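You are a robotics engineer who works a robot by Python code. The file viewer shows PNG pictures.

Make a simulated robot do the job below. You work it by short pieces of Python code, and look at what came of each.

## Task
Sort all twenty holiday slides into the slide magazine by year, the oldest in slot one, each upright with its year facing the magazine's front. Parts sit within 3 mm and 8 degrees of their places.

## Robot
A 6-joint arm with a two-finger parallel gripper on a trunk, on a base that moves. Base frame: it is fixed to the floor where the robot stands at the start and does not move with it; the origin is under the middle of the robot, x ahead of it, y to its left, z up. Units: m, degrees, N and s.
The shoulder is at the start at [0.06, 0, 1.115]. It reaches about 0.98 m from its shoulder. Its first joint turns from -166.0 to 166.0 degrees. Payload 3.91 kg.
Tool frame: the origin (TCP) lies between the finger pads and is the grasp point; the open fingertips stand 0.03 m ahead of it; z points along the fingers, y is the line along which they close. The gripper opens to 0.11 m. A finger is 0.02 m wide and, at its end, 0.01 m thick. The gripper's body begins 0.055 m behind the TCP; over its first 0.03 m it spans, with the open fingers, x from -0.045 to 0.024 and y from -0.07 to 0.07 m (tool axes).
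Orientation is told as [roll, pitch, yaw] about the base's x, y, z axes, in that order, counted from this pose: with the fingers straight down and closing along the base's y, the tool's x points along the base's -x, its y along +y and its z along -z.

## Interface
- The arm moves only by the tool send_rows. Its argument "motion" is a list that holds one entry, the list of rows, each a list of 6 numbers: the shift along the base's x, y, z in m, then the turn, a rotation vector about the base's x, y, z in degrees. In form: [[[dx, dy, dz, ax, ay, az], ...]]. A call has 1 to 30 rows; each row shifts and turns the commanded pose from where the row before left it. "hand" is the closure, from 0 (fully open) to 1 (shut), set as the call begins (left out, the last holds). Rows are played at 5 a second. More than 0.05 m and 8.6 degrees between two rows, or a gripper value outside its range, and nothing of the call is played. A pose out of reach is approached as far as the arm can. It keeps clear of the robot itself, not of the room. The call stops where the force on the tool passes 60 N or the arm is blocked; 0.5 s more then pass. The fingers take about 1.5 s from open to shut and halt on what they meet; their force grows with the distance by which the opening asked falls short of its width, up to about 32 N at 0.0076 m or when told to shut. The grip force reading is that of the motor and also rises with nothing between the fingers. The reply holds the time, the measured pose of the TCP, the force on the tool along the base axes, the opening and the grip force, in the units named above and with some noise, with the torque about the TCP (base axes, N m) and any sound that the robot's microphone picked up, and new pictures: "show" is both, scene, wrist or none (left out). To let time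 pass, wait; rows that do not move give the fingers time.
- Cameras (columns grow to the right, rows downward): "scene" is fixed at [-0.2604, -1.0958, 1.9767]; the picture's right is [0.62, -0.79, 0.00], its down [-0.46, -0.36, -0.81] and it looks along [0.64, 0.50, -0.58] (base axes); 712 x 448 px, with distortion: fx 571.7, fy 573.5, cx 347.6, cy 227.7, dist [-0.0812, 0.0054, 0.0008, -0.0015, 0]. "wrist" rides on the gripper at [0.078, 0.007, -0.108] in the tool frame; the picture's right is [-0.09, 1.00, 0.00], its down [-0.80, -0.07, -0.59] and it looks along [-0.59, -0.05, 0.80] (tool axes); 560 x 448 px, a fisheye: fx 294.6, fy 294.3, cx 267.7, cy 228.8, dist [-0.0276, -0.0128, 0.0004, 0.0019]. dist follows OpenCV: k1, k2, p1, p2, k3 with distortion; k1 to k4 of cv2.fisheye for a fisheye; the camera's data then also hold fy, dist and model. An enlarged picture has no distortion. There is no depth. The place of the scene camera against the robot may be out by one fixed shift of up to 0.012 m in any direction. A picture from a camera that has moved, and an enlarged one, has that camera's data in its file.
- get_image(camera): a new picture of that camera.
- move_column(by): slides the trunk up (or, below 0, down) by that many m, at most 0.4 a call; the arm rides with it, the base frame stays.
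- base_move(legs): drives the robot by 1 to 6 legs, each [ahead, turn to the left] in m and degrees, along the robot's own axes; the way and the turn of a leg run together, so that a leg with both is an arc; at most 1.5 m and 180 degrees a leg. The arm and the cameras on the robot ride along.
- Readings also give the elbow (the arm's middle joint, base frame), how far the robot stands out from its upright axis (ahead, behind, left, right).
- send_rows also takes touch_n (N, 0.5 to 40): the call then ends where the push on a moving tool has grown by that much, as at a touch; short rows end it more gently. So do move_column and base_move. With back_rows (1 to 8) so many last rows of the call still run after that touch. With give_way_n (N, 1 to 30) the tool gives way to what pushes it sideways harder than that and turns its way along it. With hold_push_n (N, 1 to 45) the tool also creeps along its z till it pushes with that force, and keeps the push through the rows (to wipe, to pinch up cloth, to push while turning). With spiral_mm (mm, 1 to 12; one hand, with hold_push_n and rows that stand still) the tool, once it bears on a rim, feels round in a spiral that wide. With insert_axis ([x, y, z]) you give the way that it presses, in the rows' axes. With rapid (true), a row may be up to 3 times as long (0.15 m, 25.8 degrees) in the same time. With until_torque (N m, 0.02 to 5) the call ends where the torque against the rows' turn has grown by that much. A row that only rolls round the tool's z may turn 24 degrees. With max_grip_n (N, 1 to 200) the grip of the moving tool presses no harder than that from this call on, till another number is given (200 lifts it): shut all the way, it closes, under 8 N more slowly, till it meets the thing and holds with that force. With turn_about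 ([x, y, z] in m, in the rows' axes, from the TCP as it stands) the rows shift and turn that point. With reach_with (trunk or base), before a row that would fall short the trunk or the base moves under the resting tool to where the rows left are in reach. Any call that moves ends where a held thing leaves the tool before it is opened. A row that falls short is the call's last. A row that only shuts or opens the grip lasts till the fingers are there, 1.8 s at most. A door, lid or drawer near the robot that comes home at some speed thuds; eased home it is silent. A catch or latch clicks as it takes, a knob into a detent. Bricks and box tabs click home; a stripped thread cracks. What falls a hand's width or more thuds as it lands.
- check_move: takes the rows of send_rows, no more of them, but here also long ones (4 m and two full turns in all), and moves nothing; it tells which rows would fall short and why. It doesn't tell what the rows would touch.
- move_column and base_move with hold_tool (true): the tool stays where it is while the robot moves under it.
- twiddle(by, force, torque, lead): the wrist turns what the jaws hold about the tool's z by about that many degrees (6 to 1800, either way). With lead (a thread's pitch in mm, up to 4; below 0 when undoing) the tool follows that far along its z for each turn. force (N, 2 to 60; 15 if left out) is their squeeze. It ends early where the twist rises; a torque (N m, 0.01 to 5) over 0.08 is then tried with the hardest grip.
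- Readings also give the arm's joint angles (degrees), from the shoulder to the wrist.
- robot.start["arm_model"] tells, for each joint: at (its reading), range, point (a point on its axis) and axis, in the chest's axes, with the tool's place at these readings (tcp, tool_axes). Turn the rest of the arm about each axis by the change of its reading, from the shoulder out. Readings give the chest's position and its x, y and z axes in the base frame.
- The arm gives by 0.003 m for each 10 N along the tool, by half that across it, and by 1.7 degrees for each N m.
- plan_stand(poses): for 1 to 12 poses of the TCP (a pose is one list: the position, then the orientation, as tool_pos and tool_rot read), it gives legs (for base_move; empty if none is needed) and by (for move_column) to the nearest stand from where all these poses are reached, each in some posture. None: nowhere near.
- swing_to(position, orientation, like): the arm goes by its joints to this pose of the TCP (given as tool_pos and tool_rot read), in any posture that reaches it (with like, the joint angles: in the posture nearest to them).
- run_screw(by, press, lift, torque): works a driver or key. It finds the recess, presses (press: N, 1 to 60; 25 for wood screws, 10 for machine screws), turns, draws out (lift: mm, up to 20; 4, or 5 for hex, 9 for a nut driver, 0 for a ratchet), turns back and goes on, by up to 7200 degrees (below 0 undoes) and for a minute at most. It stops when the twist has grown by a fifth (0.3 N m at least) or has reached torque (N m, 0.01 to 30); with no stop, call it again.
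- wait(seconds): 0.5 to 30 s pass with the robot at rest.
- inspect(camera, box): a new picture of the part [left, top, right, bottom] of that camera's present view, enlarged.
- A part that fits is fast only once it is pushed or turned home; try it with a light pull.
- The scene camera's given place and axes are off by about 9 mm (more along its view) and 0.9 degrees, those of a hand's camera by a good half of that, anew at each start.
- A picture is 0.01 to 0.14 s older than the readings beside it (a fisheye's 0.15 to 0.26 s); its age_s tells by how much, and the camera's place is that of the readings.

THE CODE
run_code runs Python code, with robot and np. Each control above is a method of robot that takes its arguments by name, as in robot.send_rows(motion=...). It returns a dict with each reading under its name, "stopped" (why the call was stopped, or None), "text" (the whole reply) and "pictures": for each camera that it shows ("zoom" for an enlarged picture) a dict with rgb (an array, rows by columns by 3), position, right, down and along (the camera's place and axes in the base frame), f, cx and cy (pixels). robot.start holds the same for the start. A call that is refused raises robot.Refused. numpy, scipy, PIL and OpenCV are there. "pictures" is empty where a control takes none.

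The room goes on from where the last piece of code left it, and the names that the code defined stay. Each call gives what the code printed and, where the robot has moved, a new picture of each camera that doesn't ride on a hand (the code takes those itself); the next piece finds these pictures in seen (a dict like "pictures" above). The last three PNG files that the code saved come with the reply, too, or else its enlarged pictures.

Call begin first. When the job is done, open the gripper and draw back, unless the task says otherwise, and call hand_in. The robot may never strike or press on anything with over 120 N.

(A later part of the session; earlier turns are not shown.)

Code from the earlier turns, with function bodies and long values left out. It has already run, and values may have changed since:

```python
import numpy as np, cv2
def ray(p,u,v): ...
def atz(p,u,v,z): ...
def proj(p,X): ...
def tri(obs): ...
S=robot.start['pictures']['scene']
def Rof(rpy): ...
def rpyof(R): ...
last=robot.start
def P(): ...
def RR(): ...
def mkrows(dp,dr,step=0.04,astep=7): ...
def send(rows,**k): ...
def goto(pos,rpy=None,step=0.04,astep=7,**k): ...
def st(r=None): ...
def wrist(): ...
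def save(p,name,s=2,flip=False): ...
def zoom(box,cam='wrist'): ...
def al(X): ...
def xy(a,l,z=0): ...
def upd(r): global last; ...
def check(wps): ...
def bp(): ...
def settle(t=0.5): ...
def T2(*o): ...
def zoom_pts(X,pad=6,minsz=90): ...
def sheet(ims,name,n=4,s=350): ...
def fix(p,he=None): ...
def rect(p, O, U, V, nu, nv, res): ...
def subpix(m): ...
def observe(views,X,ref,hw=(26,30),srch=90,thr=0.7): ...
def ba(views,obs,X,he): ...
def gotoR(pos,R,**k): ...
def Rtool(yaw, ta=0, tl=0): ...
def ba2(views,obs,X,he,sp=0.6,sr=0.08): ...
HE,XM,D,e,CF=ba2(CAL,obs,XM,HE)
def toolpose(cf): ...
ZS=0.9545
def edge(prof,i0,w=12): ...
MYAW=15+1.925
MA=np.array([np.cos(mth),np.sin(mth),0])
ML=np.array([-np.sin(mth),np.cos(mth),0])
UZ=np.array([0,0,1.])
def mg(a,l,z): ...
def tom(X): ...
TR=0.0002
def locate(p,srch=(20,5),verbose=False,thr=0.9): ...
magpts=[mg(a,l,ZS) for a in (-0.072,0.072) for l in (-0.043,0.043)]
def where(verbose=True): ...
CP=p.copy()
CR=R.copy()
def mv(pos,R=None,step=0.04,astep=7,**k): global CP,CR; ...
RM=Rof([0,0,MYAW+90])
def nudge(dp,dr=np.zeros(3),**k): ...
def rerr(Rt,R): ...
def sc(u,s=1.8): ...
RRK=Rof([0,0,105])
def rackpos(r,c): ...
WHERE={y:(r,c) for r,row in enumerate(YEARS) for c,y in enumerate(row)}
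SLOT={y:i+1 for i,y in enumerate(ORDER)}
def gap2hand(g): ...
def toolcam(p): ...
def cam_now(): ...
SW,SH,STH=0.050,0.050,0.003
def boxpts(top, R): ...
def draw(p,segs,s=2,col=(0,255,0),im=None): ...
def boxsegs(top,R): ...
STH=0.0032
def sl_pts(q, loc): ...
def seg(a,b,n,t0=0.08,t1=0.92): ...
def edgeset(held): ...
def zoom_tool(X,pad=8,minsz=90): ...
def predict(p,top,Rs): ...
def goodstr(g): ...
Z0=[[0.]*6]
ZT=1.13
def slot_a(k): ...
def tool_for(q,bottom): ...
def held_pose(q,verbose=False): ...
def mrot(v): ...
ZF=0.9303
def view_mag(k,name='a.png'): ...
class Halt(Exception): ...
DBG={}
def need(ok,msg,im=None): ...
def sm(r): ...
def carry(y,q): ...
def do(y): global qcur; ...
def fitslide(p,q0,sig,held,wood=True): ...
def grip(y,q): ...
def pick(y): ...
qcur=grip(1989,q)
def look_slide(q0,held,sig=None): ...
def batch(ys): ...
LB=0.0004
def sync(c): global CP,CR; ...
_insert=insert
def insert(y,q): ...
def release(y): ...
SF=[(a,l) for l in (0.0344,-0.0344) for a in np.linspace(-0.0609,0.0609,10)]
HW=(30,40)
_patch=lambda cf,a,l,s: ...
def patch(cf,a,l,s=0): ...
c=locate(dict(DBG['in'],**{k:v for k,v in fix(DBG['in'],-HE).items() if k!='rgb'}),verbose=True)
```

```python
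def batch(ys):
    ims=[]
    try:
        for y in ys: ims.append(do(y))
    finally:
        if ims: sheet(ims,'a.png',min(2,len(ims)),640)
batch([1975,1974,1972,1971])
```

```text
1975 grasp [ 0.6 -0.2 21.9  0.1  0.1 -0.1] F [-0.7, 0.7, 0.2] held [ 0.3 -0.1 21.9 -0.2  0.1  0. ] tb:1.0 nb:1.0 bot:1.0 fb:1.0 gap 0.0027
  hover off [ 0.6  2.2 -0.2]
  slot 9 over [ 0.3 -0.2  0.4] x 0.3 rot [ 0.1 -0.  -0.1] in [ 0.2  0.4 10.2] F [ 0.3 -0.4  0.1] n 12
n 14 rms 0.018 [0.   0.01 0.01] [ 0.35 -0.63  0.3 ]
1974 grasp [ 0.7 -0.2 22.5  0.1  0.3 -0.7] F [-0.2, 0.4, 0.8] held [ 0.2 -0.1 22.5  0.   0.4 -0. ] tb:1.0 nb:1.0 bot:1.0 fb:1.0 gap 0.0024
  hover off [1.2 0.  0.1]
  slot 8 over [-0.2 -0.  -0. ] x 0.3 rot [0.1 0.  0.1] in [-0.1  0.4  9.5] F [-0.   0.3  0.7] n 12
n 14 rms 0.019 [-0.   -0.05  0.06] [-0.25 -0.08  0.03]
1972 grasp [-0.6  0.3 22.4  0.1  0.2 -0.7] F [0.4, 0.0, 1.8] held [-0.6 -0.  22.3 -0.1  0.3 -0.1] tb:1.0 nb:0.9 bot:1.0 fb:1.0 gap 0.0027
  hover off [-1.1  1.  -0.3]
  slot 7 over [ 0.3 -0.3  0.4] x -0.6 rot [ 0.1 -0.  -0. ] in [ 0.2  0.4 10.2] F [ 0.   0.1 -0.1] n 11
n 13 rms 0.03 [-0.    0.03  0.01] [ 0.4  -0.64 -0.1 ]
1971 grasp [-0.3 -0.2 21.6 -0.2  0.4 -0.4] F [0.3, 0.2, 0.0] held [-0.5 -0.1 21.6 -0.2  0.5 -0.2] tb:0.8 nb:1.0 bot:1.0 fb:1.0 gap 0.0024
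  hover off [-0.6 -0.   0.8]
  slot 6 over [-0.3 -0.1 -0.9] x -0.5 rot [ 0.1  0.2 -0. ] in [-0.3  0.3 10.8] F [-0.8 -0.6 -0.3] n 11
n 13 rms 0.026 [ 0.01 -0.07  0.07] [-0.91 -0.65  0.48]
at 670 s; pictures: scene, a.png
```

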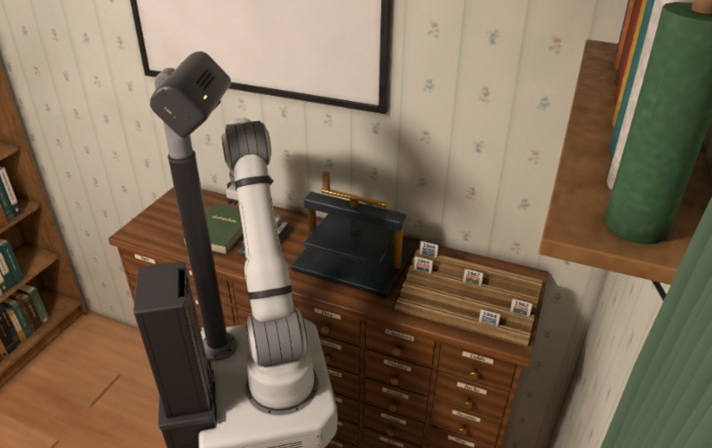

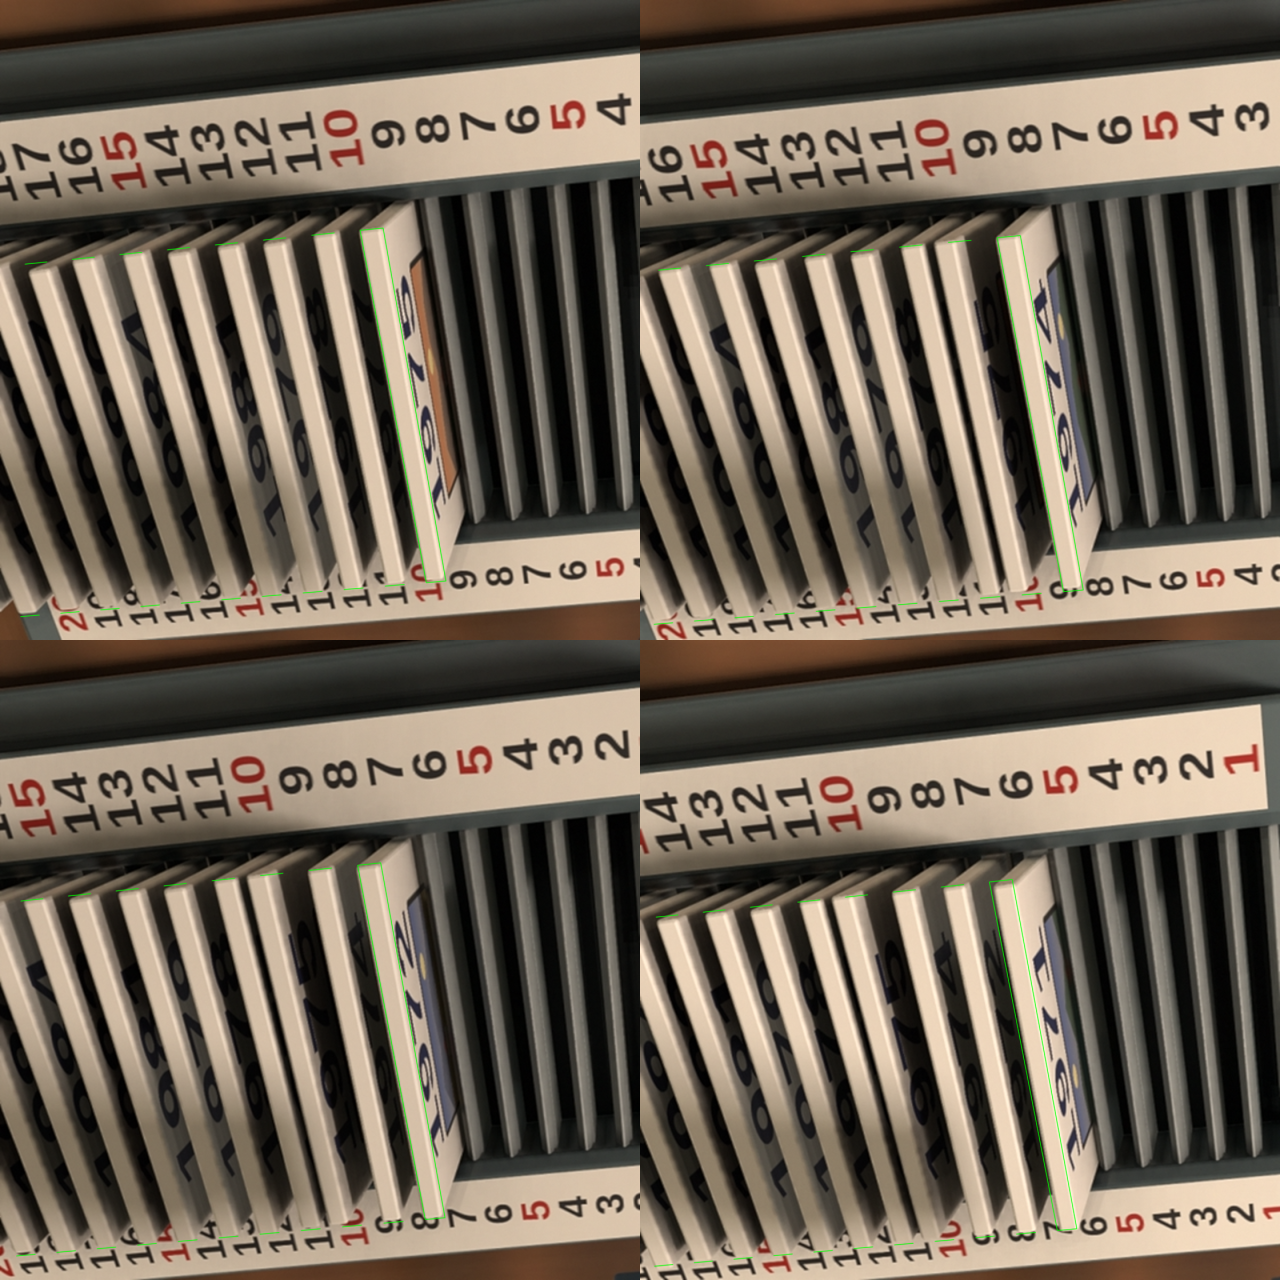

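```python
def _insert(y,q):
    k=SLOT[y]; tb=mg(slot_a(k),LB,0.959)
    b,Rs,c=held_pose(q); need(c['n']>=5 and c['rms']<0.15,'locate',c['rgb'])
    need(np.linalg.norm((b-mg(slot_a(k)-0.002,0,0.990)))<0.004,f'far off {tom(b)}',c['rgb'])
    e=rerr(RM,Rs); e=np.where(np.abs(e)>0.3,e*0.6,0)
    sm(nudge(tb-b,e,step=0.008,touch_n=4)); settle()
    for it in range(4):
        b,Rs,c=held_pose(q); d=(tom(b)-tom(tb))*1000
        if abs(d[0])<0.5 and abs(d[1])<0.45: break
        if it<3: sm(nudge(0.65*(tb-b)*[1,1,0])); settle()
    need(abs(d[0])<1 and abs(d[1])<1,f'not aligned {d}',c['rgb'])
    q3,good,im,z=look_slide(q,True,[1,1,0.3,2,0.1,1]); DBG['over']=im
    need(abs(q3[0]-q[0])<0.7 or good['bot']<0.6,f'slide moved in hand {q3} {good}',im)
    zrel=ZF+SH+0.0026+0.03-(q[2]/1000+SH)
    r=nudge(-UZ*(b[2]-zrel),step=0.003,touch_n=4); settle(1.0); F=last['ft_force']
    b,Rs,c=held_pose(q); DBG['in']=c
    print('  slot',k,'over',d.round(1),'x',q3[0].round(1),'rot',mrot(rerr(RM,Rs)).round(1),'in',((tom(b)-[slot_a(k),0,ZF])*1000).round(1),'F',mrot(np.array(F)).round(1),'n',c['n'])
    need(not r['stopped'] and np.abs(F).max()<3.5,'touch on the way in',c['rgb'])
s=rackpos(*WHERE[1968]); sa=al(s); cur=al(CP)
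sm(mv(xy(cur[0],cur[1],ZT),hand=gap2hand(0.016))); sm(mv(xy(0.55,cur[1],ZT))); sm(mv(xy(0.55,sa[1],ZT),RRK))
sm(mv(xy(sa[0],sa[1],ZT),RRK,touch_n=6)); sm(mv(s+UZ*0.045,step=0.01,touch_n=5)); settle(); st()
save(zoom([340,120,500,290],'scene'),'a.png',1.6)
```

```text
t 686.4 pos [0.8711, -0.4783, 1.0753] rot [-0.3, -0.2, 105.4] F [-0.7, 0.5, -0.8] T [0.02, 0.03, 0.02] gap 0.016 grip 0.1
at 686 s; pictures: scene, a.png
```

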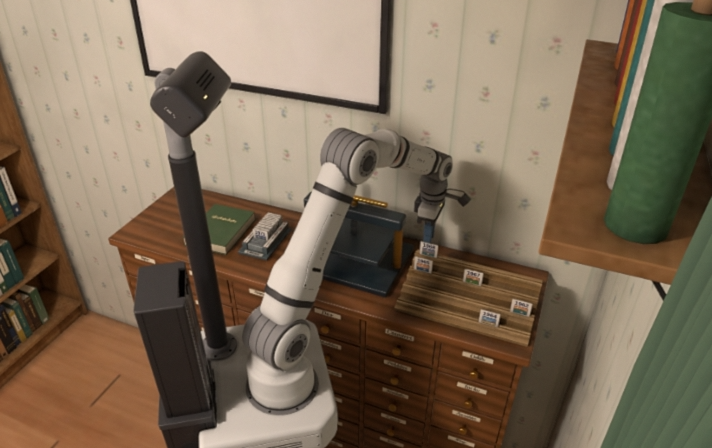

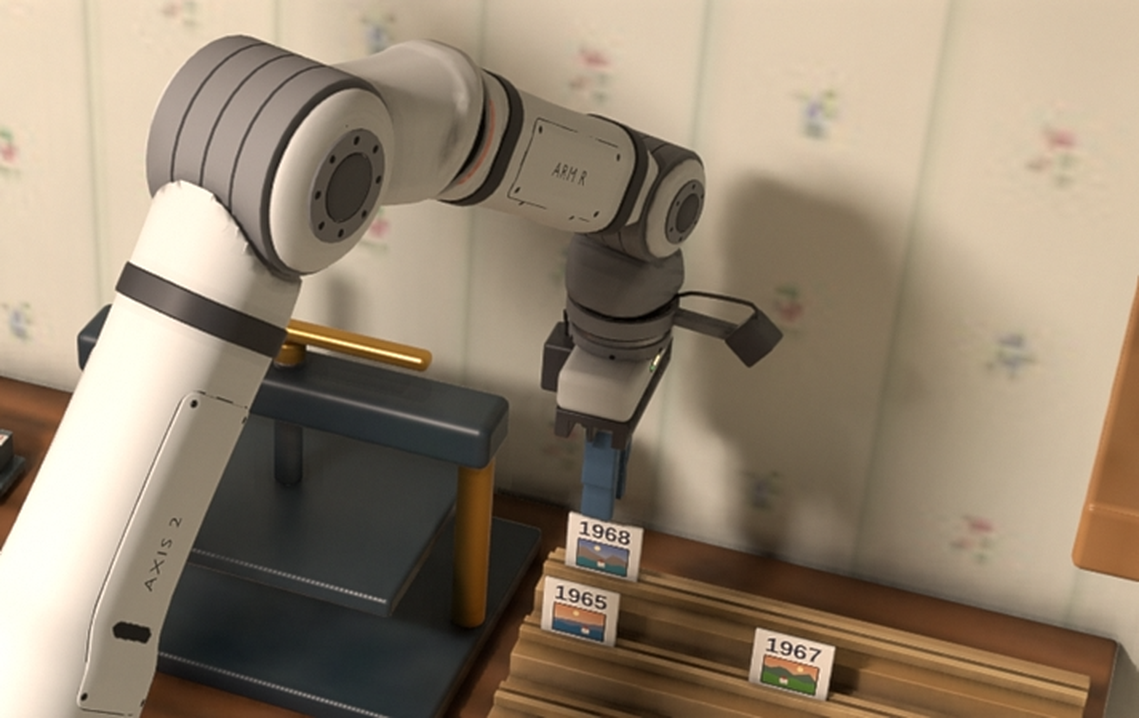

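```python
batch([1968,1967,1965])
```

```text
1968 grasp [ 0.2 -0.  22.4 -0.2  0.3  0.2] F [0.7, 0.6, 0.3] held [-0.6  0.  22.3  0.   0.3 -0.3] tb:1.0 nb:0.8 bot:0.6 fb:1.0 gap 0.0023
  hover off [-0.1  1.  -0.6]
  slot 5 over [-0.1 -0.4  0.6] x -0.5 rot [-0.2 -0.  -0.3] in [ 0.5  0.8 10.6] F [ 0.3  0.5 -0.5] n 10
n 12 rms 0.018 [0.   0.02 0.02] [ 0.46 -0.61  0.25]
1967 grasp [ 0.2  0.5 21.5 -0.3  0.  -0. ] F [-0.4, -0.7, 2.6] held [-0.1 -0.1 21.5 -0.2  0.1  0.1] tb:1.0 nb:1.0 bot:1.0 fb:1.0 gap 0.0024
  hover off [-1.3  1.2  0.1]
  slot 4 over [ 0.3  0.  -0.3] x -0.2 rot [ 0.  -0.   0.2] in [ 0.5  0.9 11.1] F [-0.1 -0.3 -1.1] n 10
n 12 rms 0.023 [-0.    0.   -0.01] [ 0.98  0.4  -0.01]
1965 grasp [-0.7 -0.5 22.   0.2 -0.2  0.2] F [0.1, -0.3, -0.8] held [-1.  -0.  21.9 -0.1 -0.1 -0.1] tb:1.0 nb:1.0 bot:1.0 fb:1.0 gap 0.0024
  hover off [-2.5 -0.5 -0.5]
  slot 3 over [-0.1  0.2  0.2] x -1.0 rot [ 0.1 -0.2 -0. ] in [ 0.3  1.2 11.7] F [-0.9  0.1  0.4] n 10
n 11 rms 0.022 [-0.   -0.01 -0.08] [-1.03  0.5  -0.37]
at 777 s; pictures: scene, a.png
```

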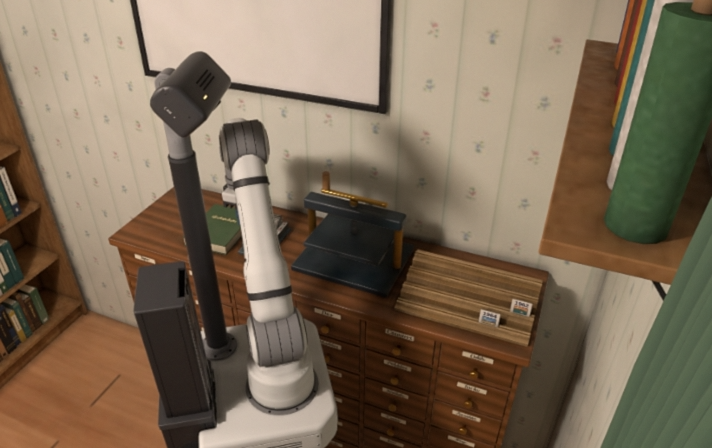

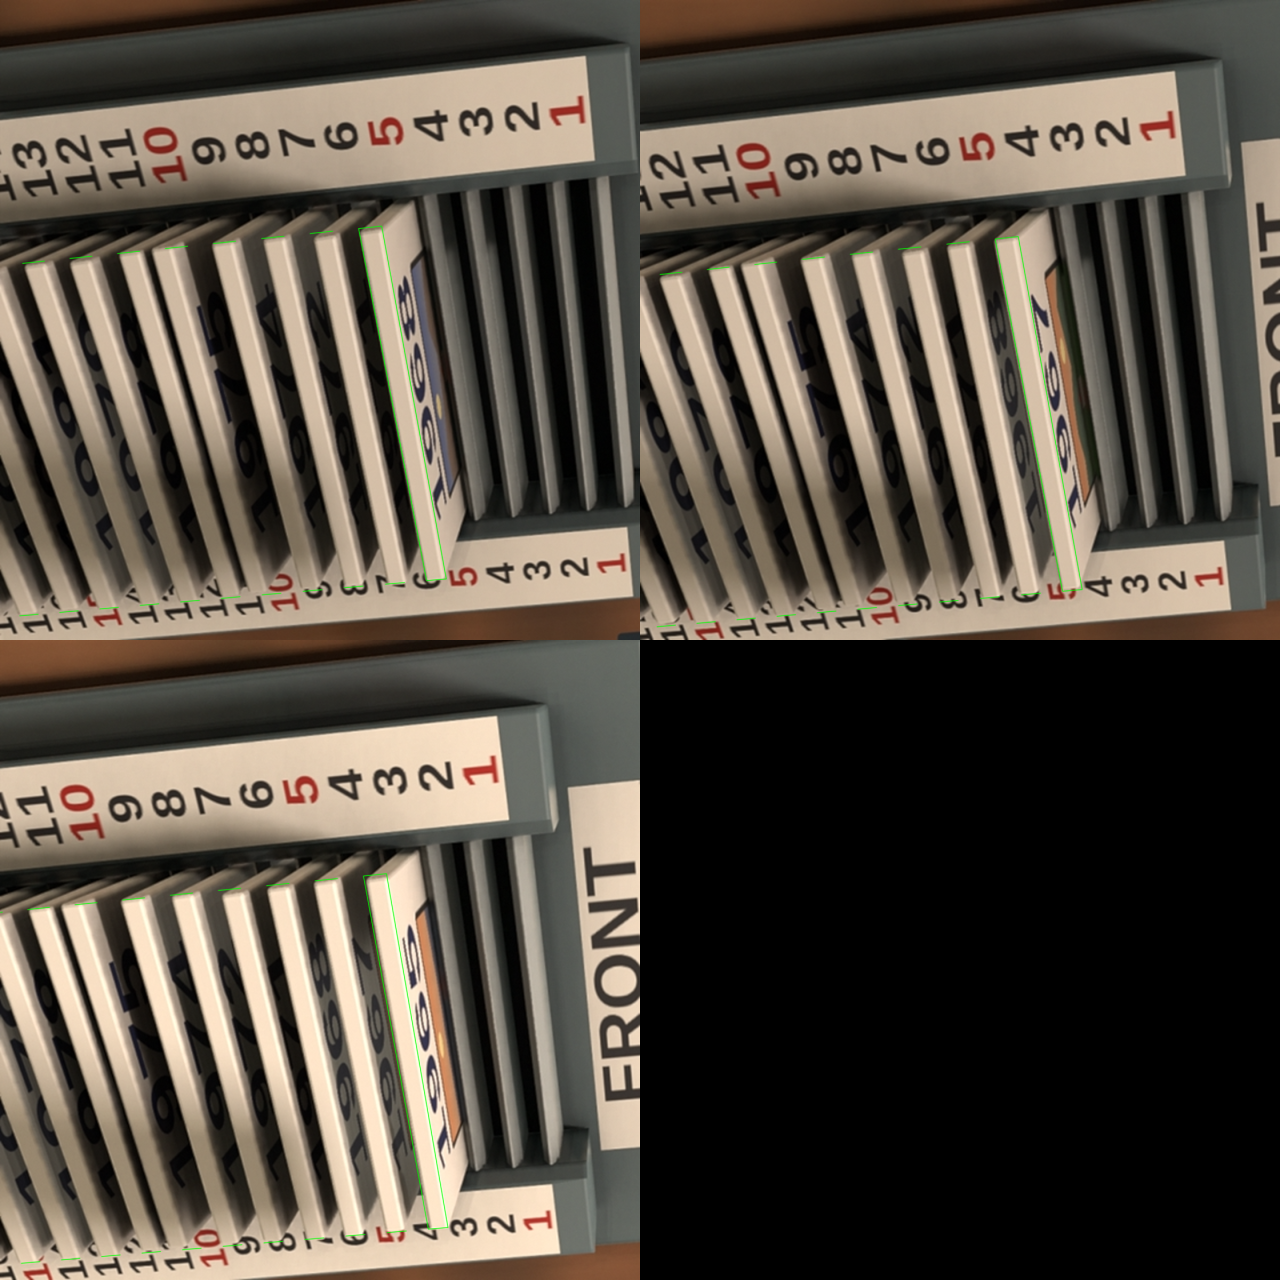

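```python
batch([1964,1962])
```

```text
1964 grasp [-0.4 -0.5 22.2 -0.3  0.2 -0.4] F [0.3, 1.2, 0.3] held [-0.8 -0.  22.2  0.1  0.2 -0.2] tb:1.0 nb:0.9 bot:0.8 fb:1.0 gap 0.0023
  hover off [-1.3 -0.9  0.1]
  slot 2 over [0.3 0.3 0.1] x -0.7 rot [-0.   0.   0.1] in [ 0.4  0.5 10.6] F [-0.2  0.2 -0.3] n 10
n 11 rms 0.013 [ 0.01 -0.    0.01] [-0.34 -0.45  0.01]
1962 grasp [-0.6  0.1 21.5 -0.   0.3 -0.4] F [-0.4, 0.0, 1.3] held [-0.7  0.2 21.5 -0.4  0.3 -0.6] tb:1.0 nb:0.9 bot:1.0 fb:1.0 gap 0.0026
  hover off [-0.4  0.3  0.3]
  slot 1 over [0.5 0.  0.7] x -0.6 rot [ 0.2 -0.2 -0.1] in [ 0.8  0.7 11. ] F [-2.1  0.  -0.8] n 10
n 10 rms 0.014 [ 0.02 -0.02  0.01] [-0.23 -0.64 -0.47]
at 844 s; pictures: scene, a.png
```

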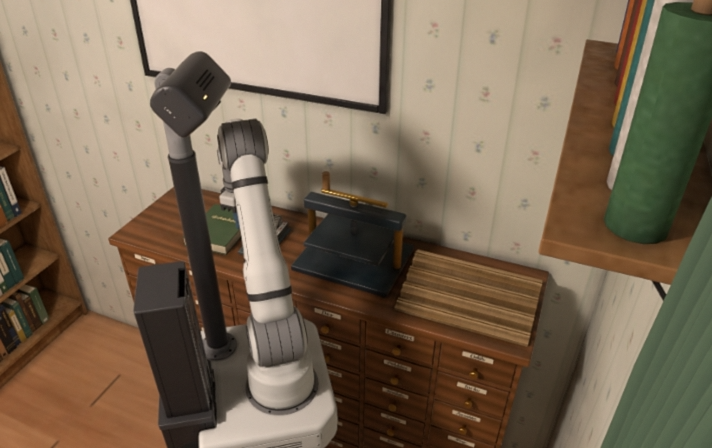

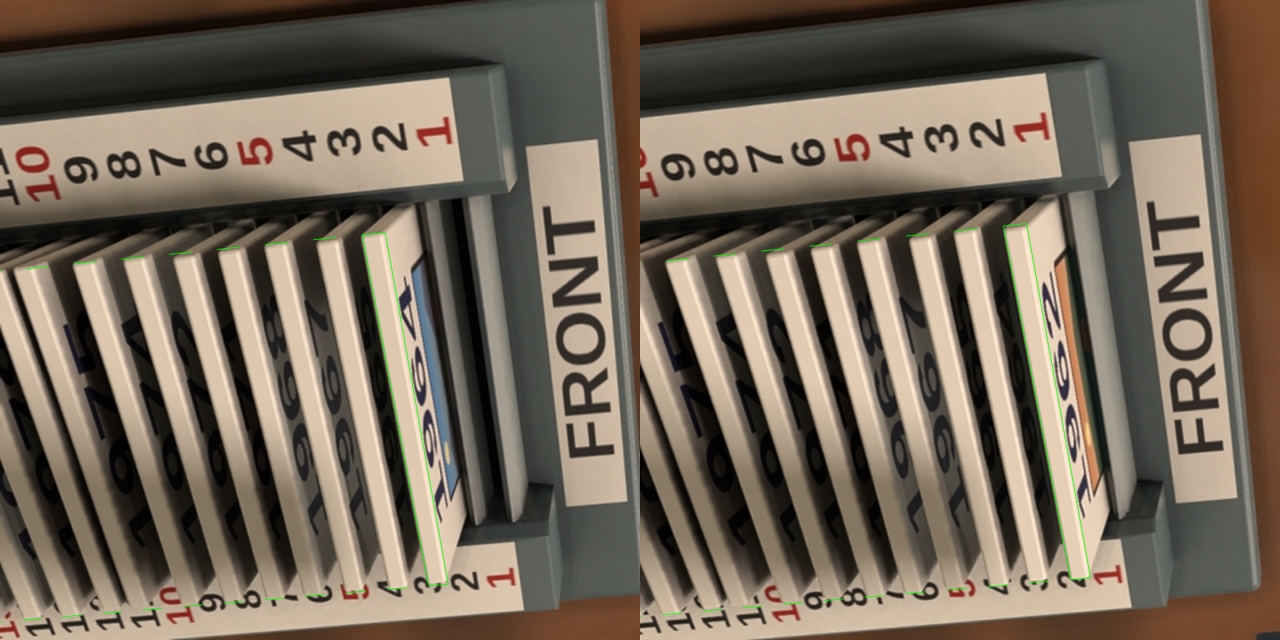

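```python
sm(mv(mg(0,0.025,1.10),RM,hand=0.0)); sm(mv(mg(0.012,0.045,1.07),RM)); settle()
allpts=magpts+[mg(a,l,ZF+SH) for a in (-0.07,0.07) for l in (-0.025,0.025)]
cA=locate(zoom_pts(allpts,pad=3),verbose=True)
sm(mv(mg(0,0.02,1.13),RM)); sm(mv(mg(-0.012,0.05,1.13),Rof([0,0,MYAW-90+1e-3+90]))); sm(mv(mg(-0.012,0.05,1.13),Rof([0,0,MYAW-90])))
sm(mv(mg(-0.012,0.075,1.05))); settle()
cB=locate(zoom_pts(allpts,pad=3),verbose=True)
outs=[]
for c in (cA,cB):
    print(tom(c['position']))
    im=rect(c,mg(0.075,0.035,ZF+SH),-MA,-ML,1500,700,0.0001).copy()
    for k in range(1,21):
        x0=int((0.075-slot_a(k)-STH/2)/0.0001); cv2.rectangle(im,(x0,100),(x0+32,600),(0,255,0),1)
    outs.append(im)
save(np.vstack(outs),'a.png',1); save(cB,'b.png',2)
```

```text
n 18 rms 0.027 [ 0.02 -0.01 -0.  ] [ 0.37 -0.9  -0.57]
n 9 rms 0.022 [-0.    0.02 -0.05] [ 0.72 -0.15  1.27]
[ 0.001  -0.025   1.1797]
[-0.0019  0.1464  1.1601]
at 856 s; pictures: scene, a.png, b.png
```

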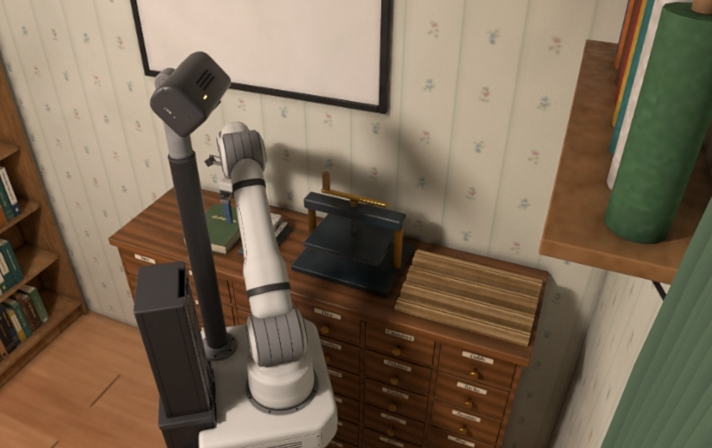

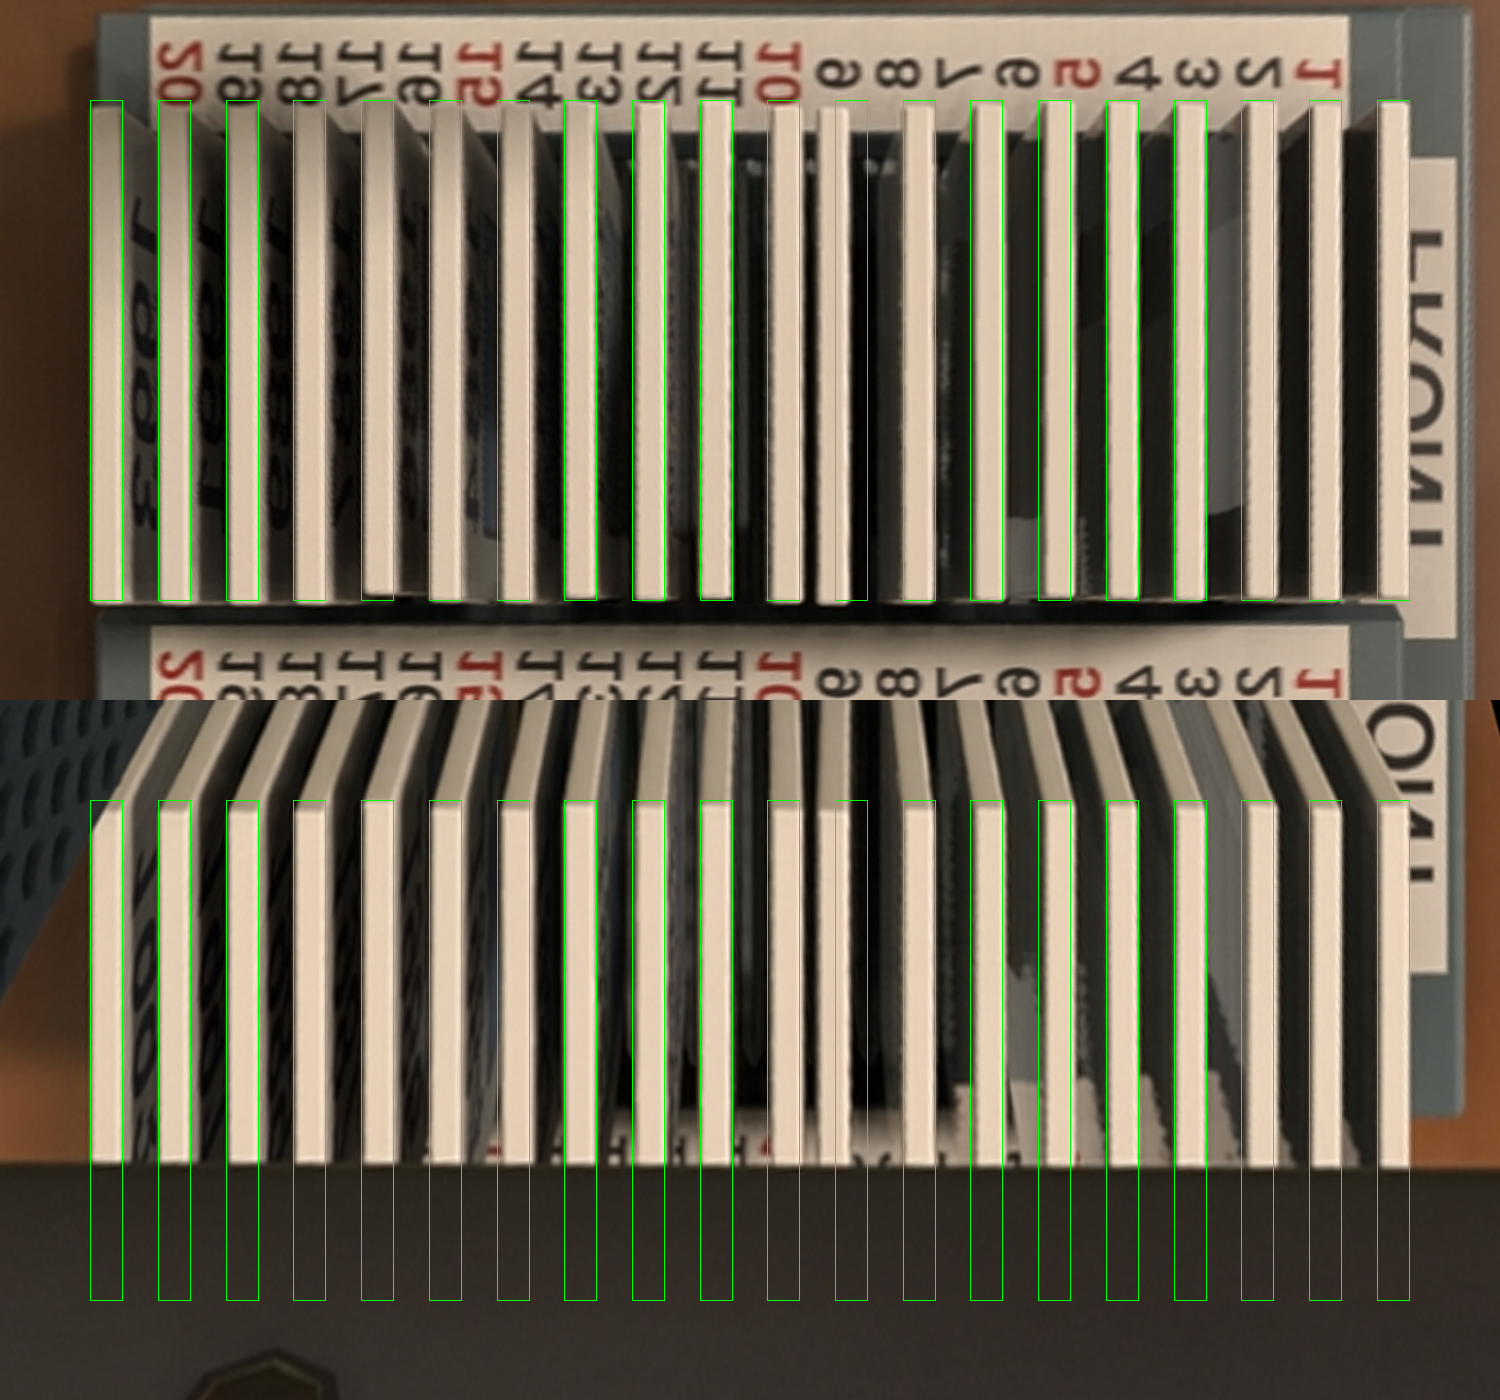

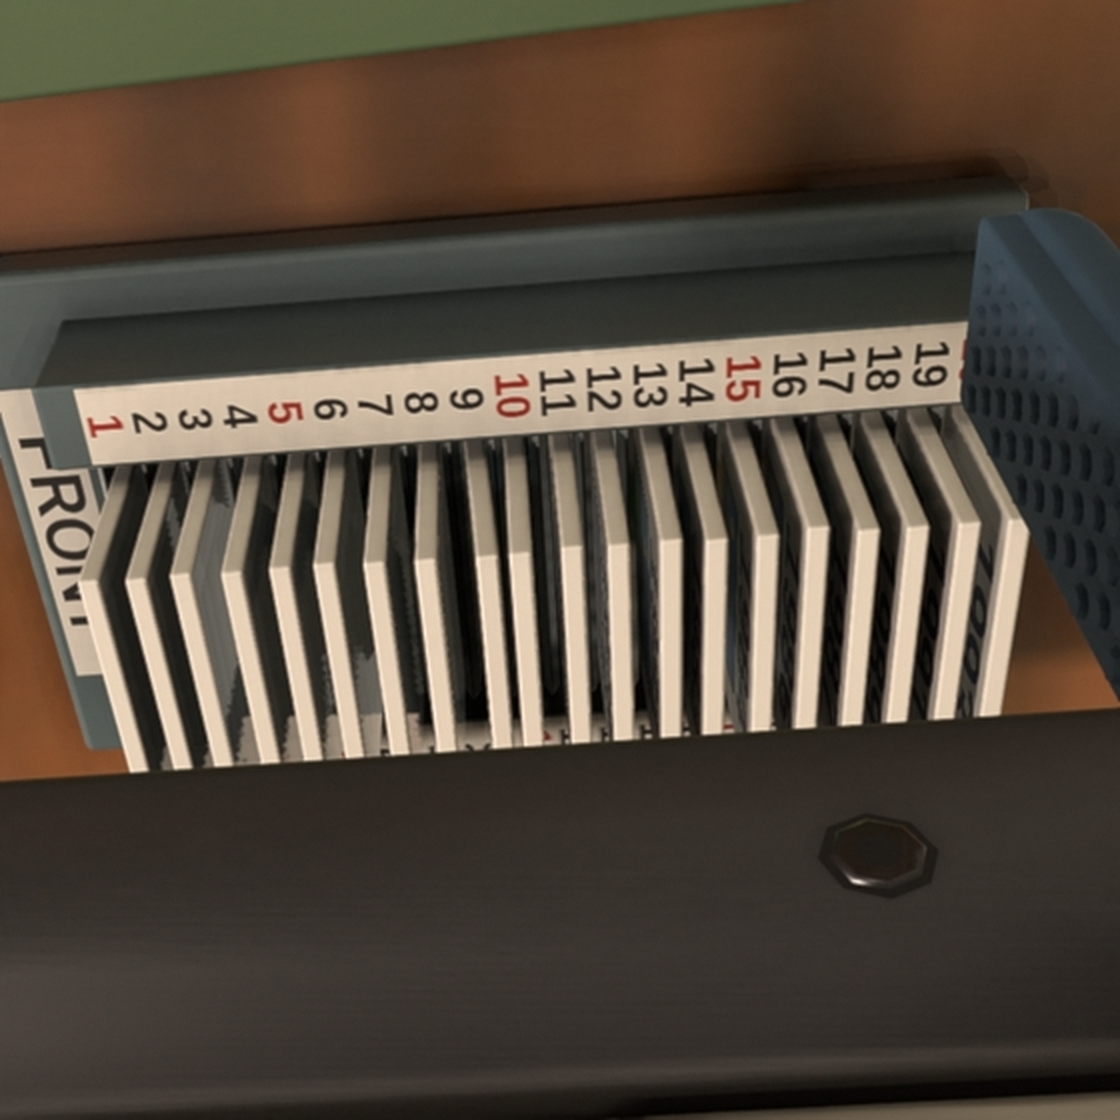

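```python
sm(mv(mg(-0.012,0.075,1.2))); sm(mv(xy(0.52,-0.18,1.28),Rof([0,0,15]))); sm(mv(xy(0.48,-0.55,1.3))); sm(mv(xy(0.38,-0.8,1.3))); settle(2); st()
save(zoom([205,185,325,275],'scene'),'a.png',1.5)
S2=robot.get_image(camera='scene')['pictures']['scene']
save(np.hstack([S['rgb'][150:370,170:570],S2['rgb'][150:370,170:570]]),'b.png',2)
```

```text
t 868.4 pos [0.5742, -0.675, 1.3019] rot [0.3, 0.1, 15.3] F [-0.5, -0.1, -0.7] T [0.01, 0.01, 0.01] gap 0.1097 grip 0.0
at 868 s; pictures: scene, a.png, b.png
```

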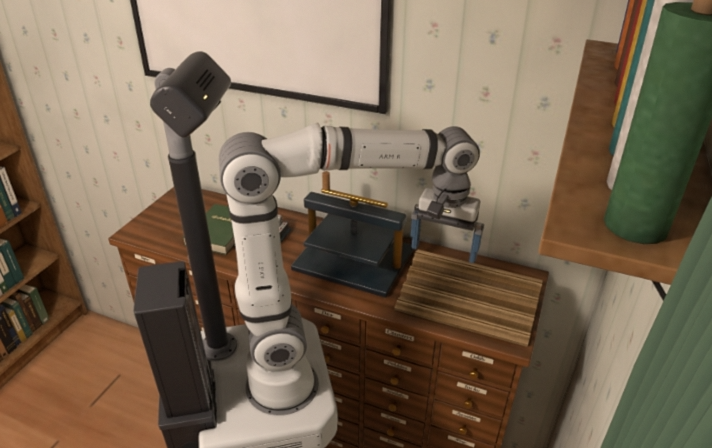

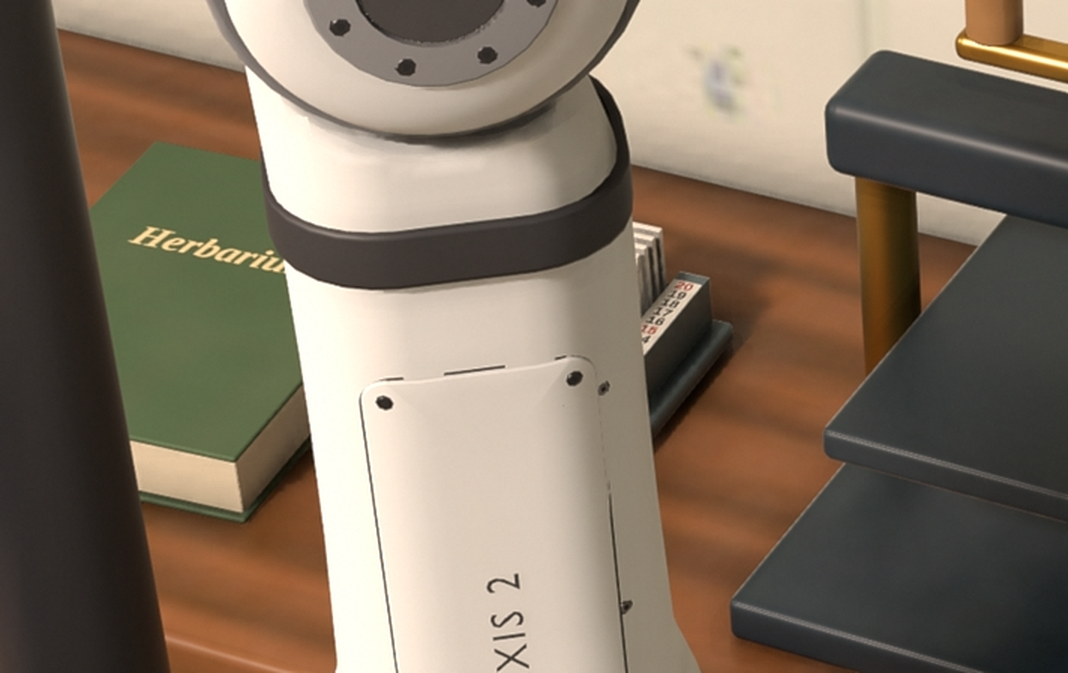

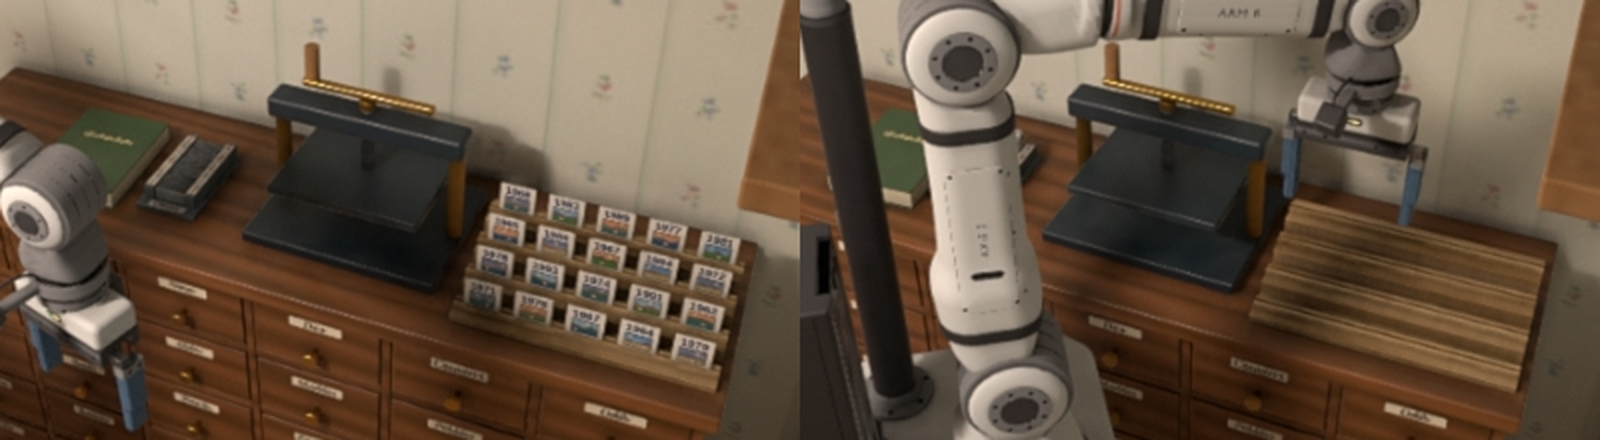

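```python
sm(mv(xy(0.55,-0.9,1.25))); settle(1); st()
save(zoom([215,190,315,265],'scene'),'a.png',1.5)
```

```text
t 871.6 pos [0.7626, -0.7285, 1.2521] rot [0.3, 0.1, 15.3] F [0.5, -0.2, 1.1] T [-0.02, 0.03, -0.01] gap 0.1097 grip 0.1
at 872 s; pictures: scene, a.png
```

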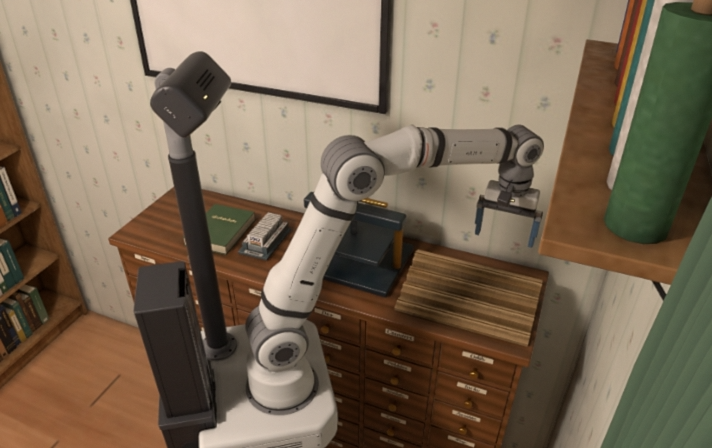

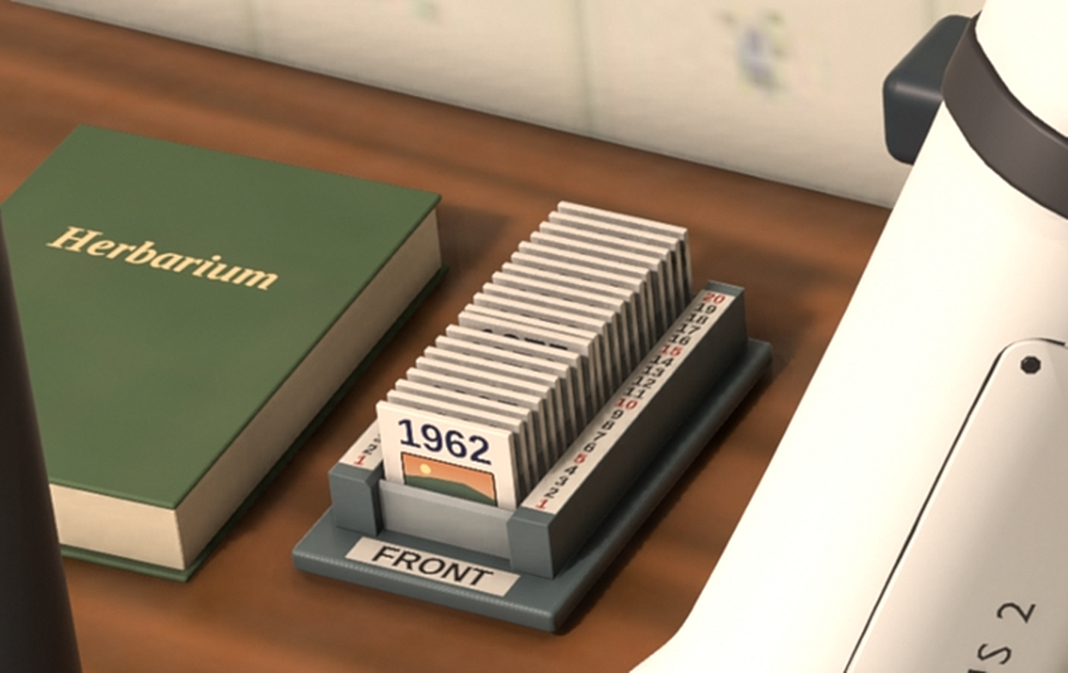

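Request:
hand_in()

```text
Handed in.
```

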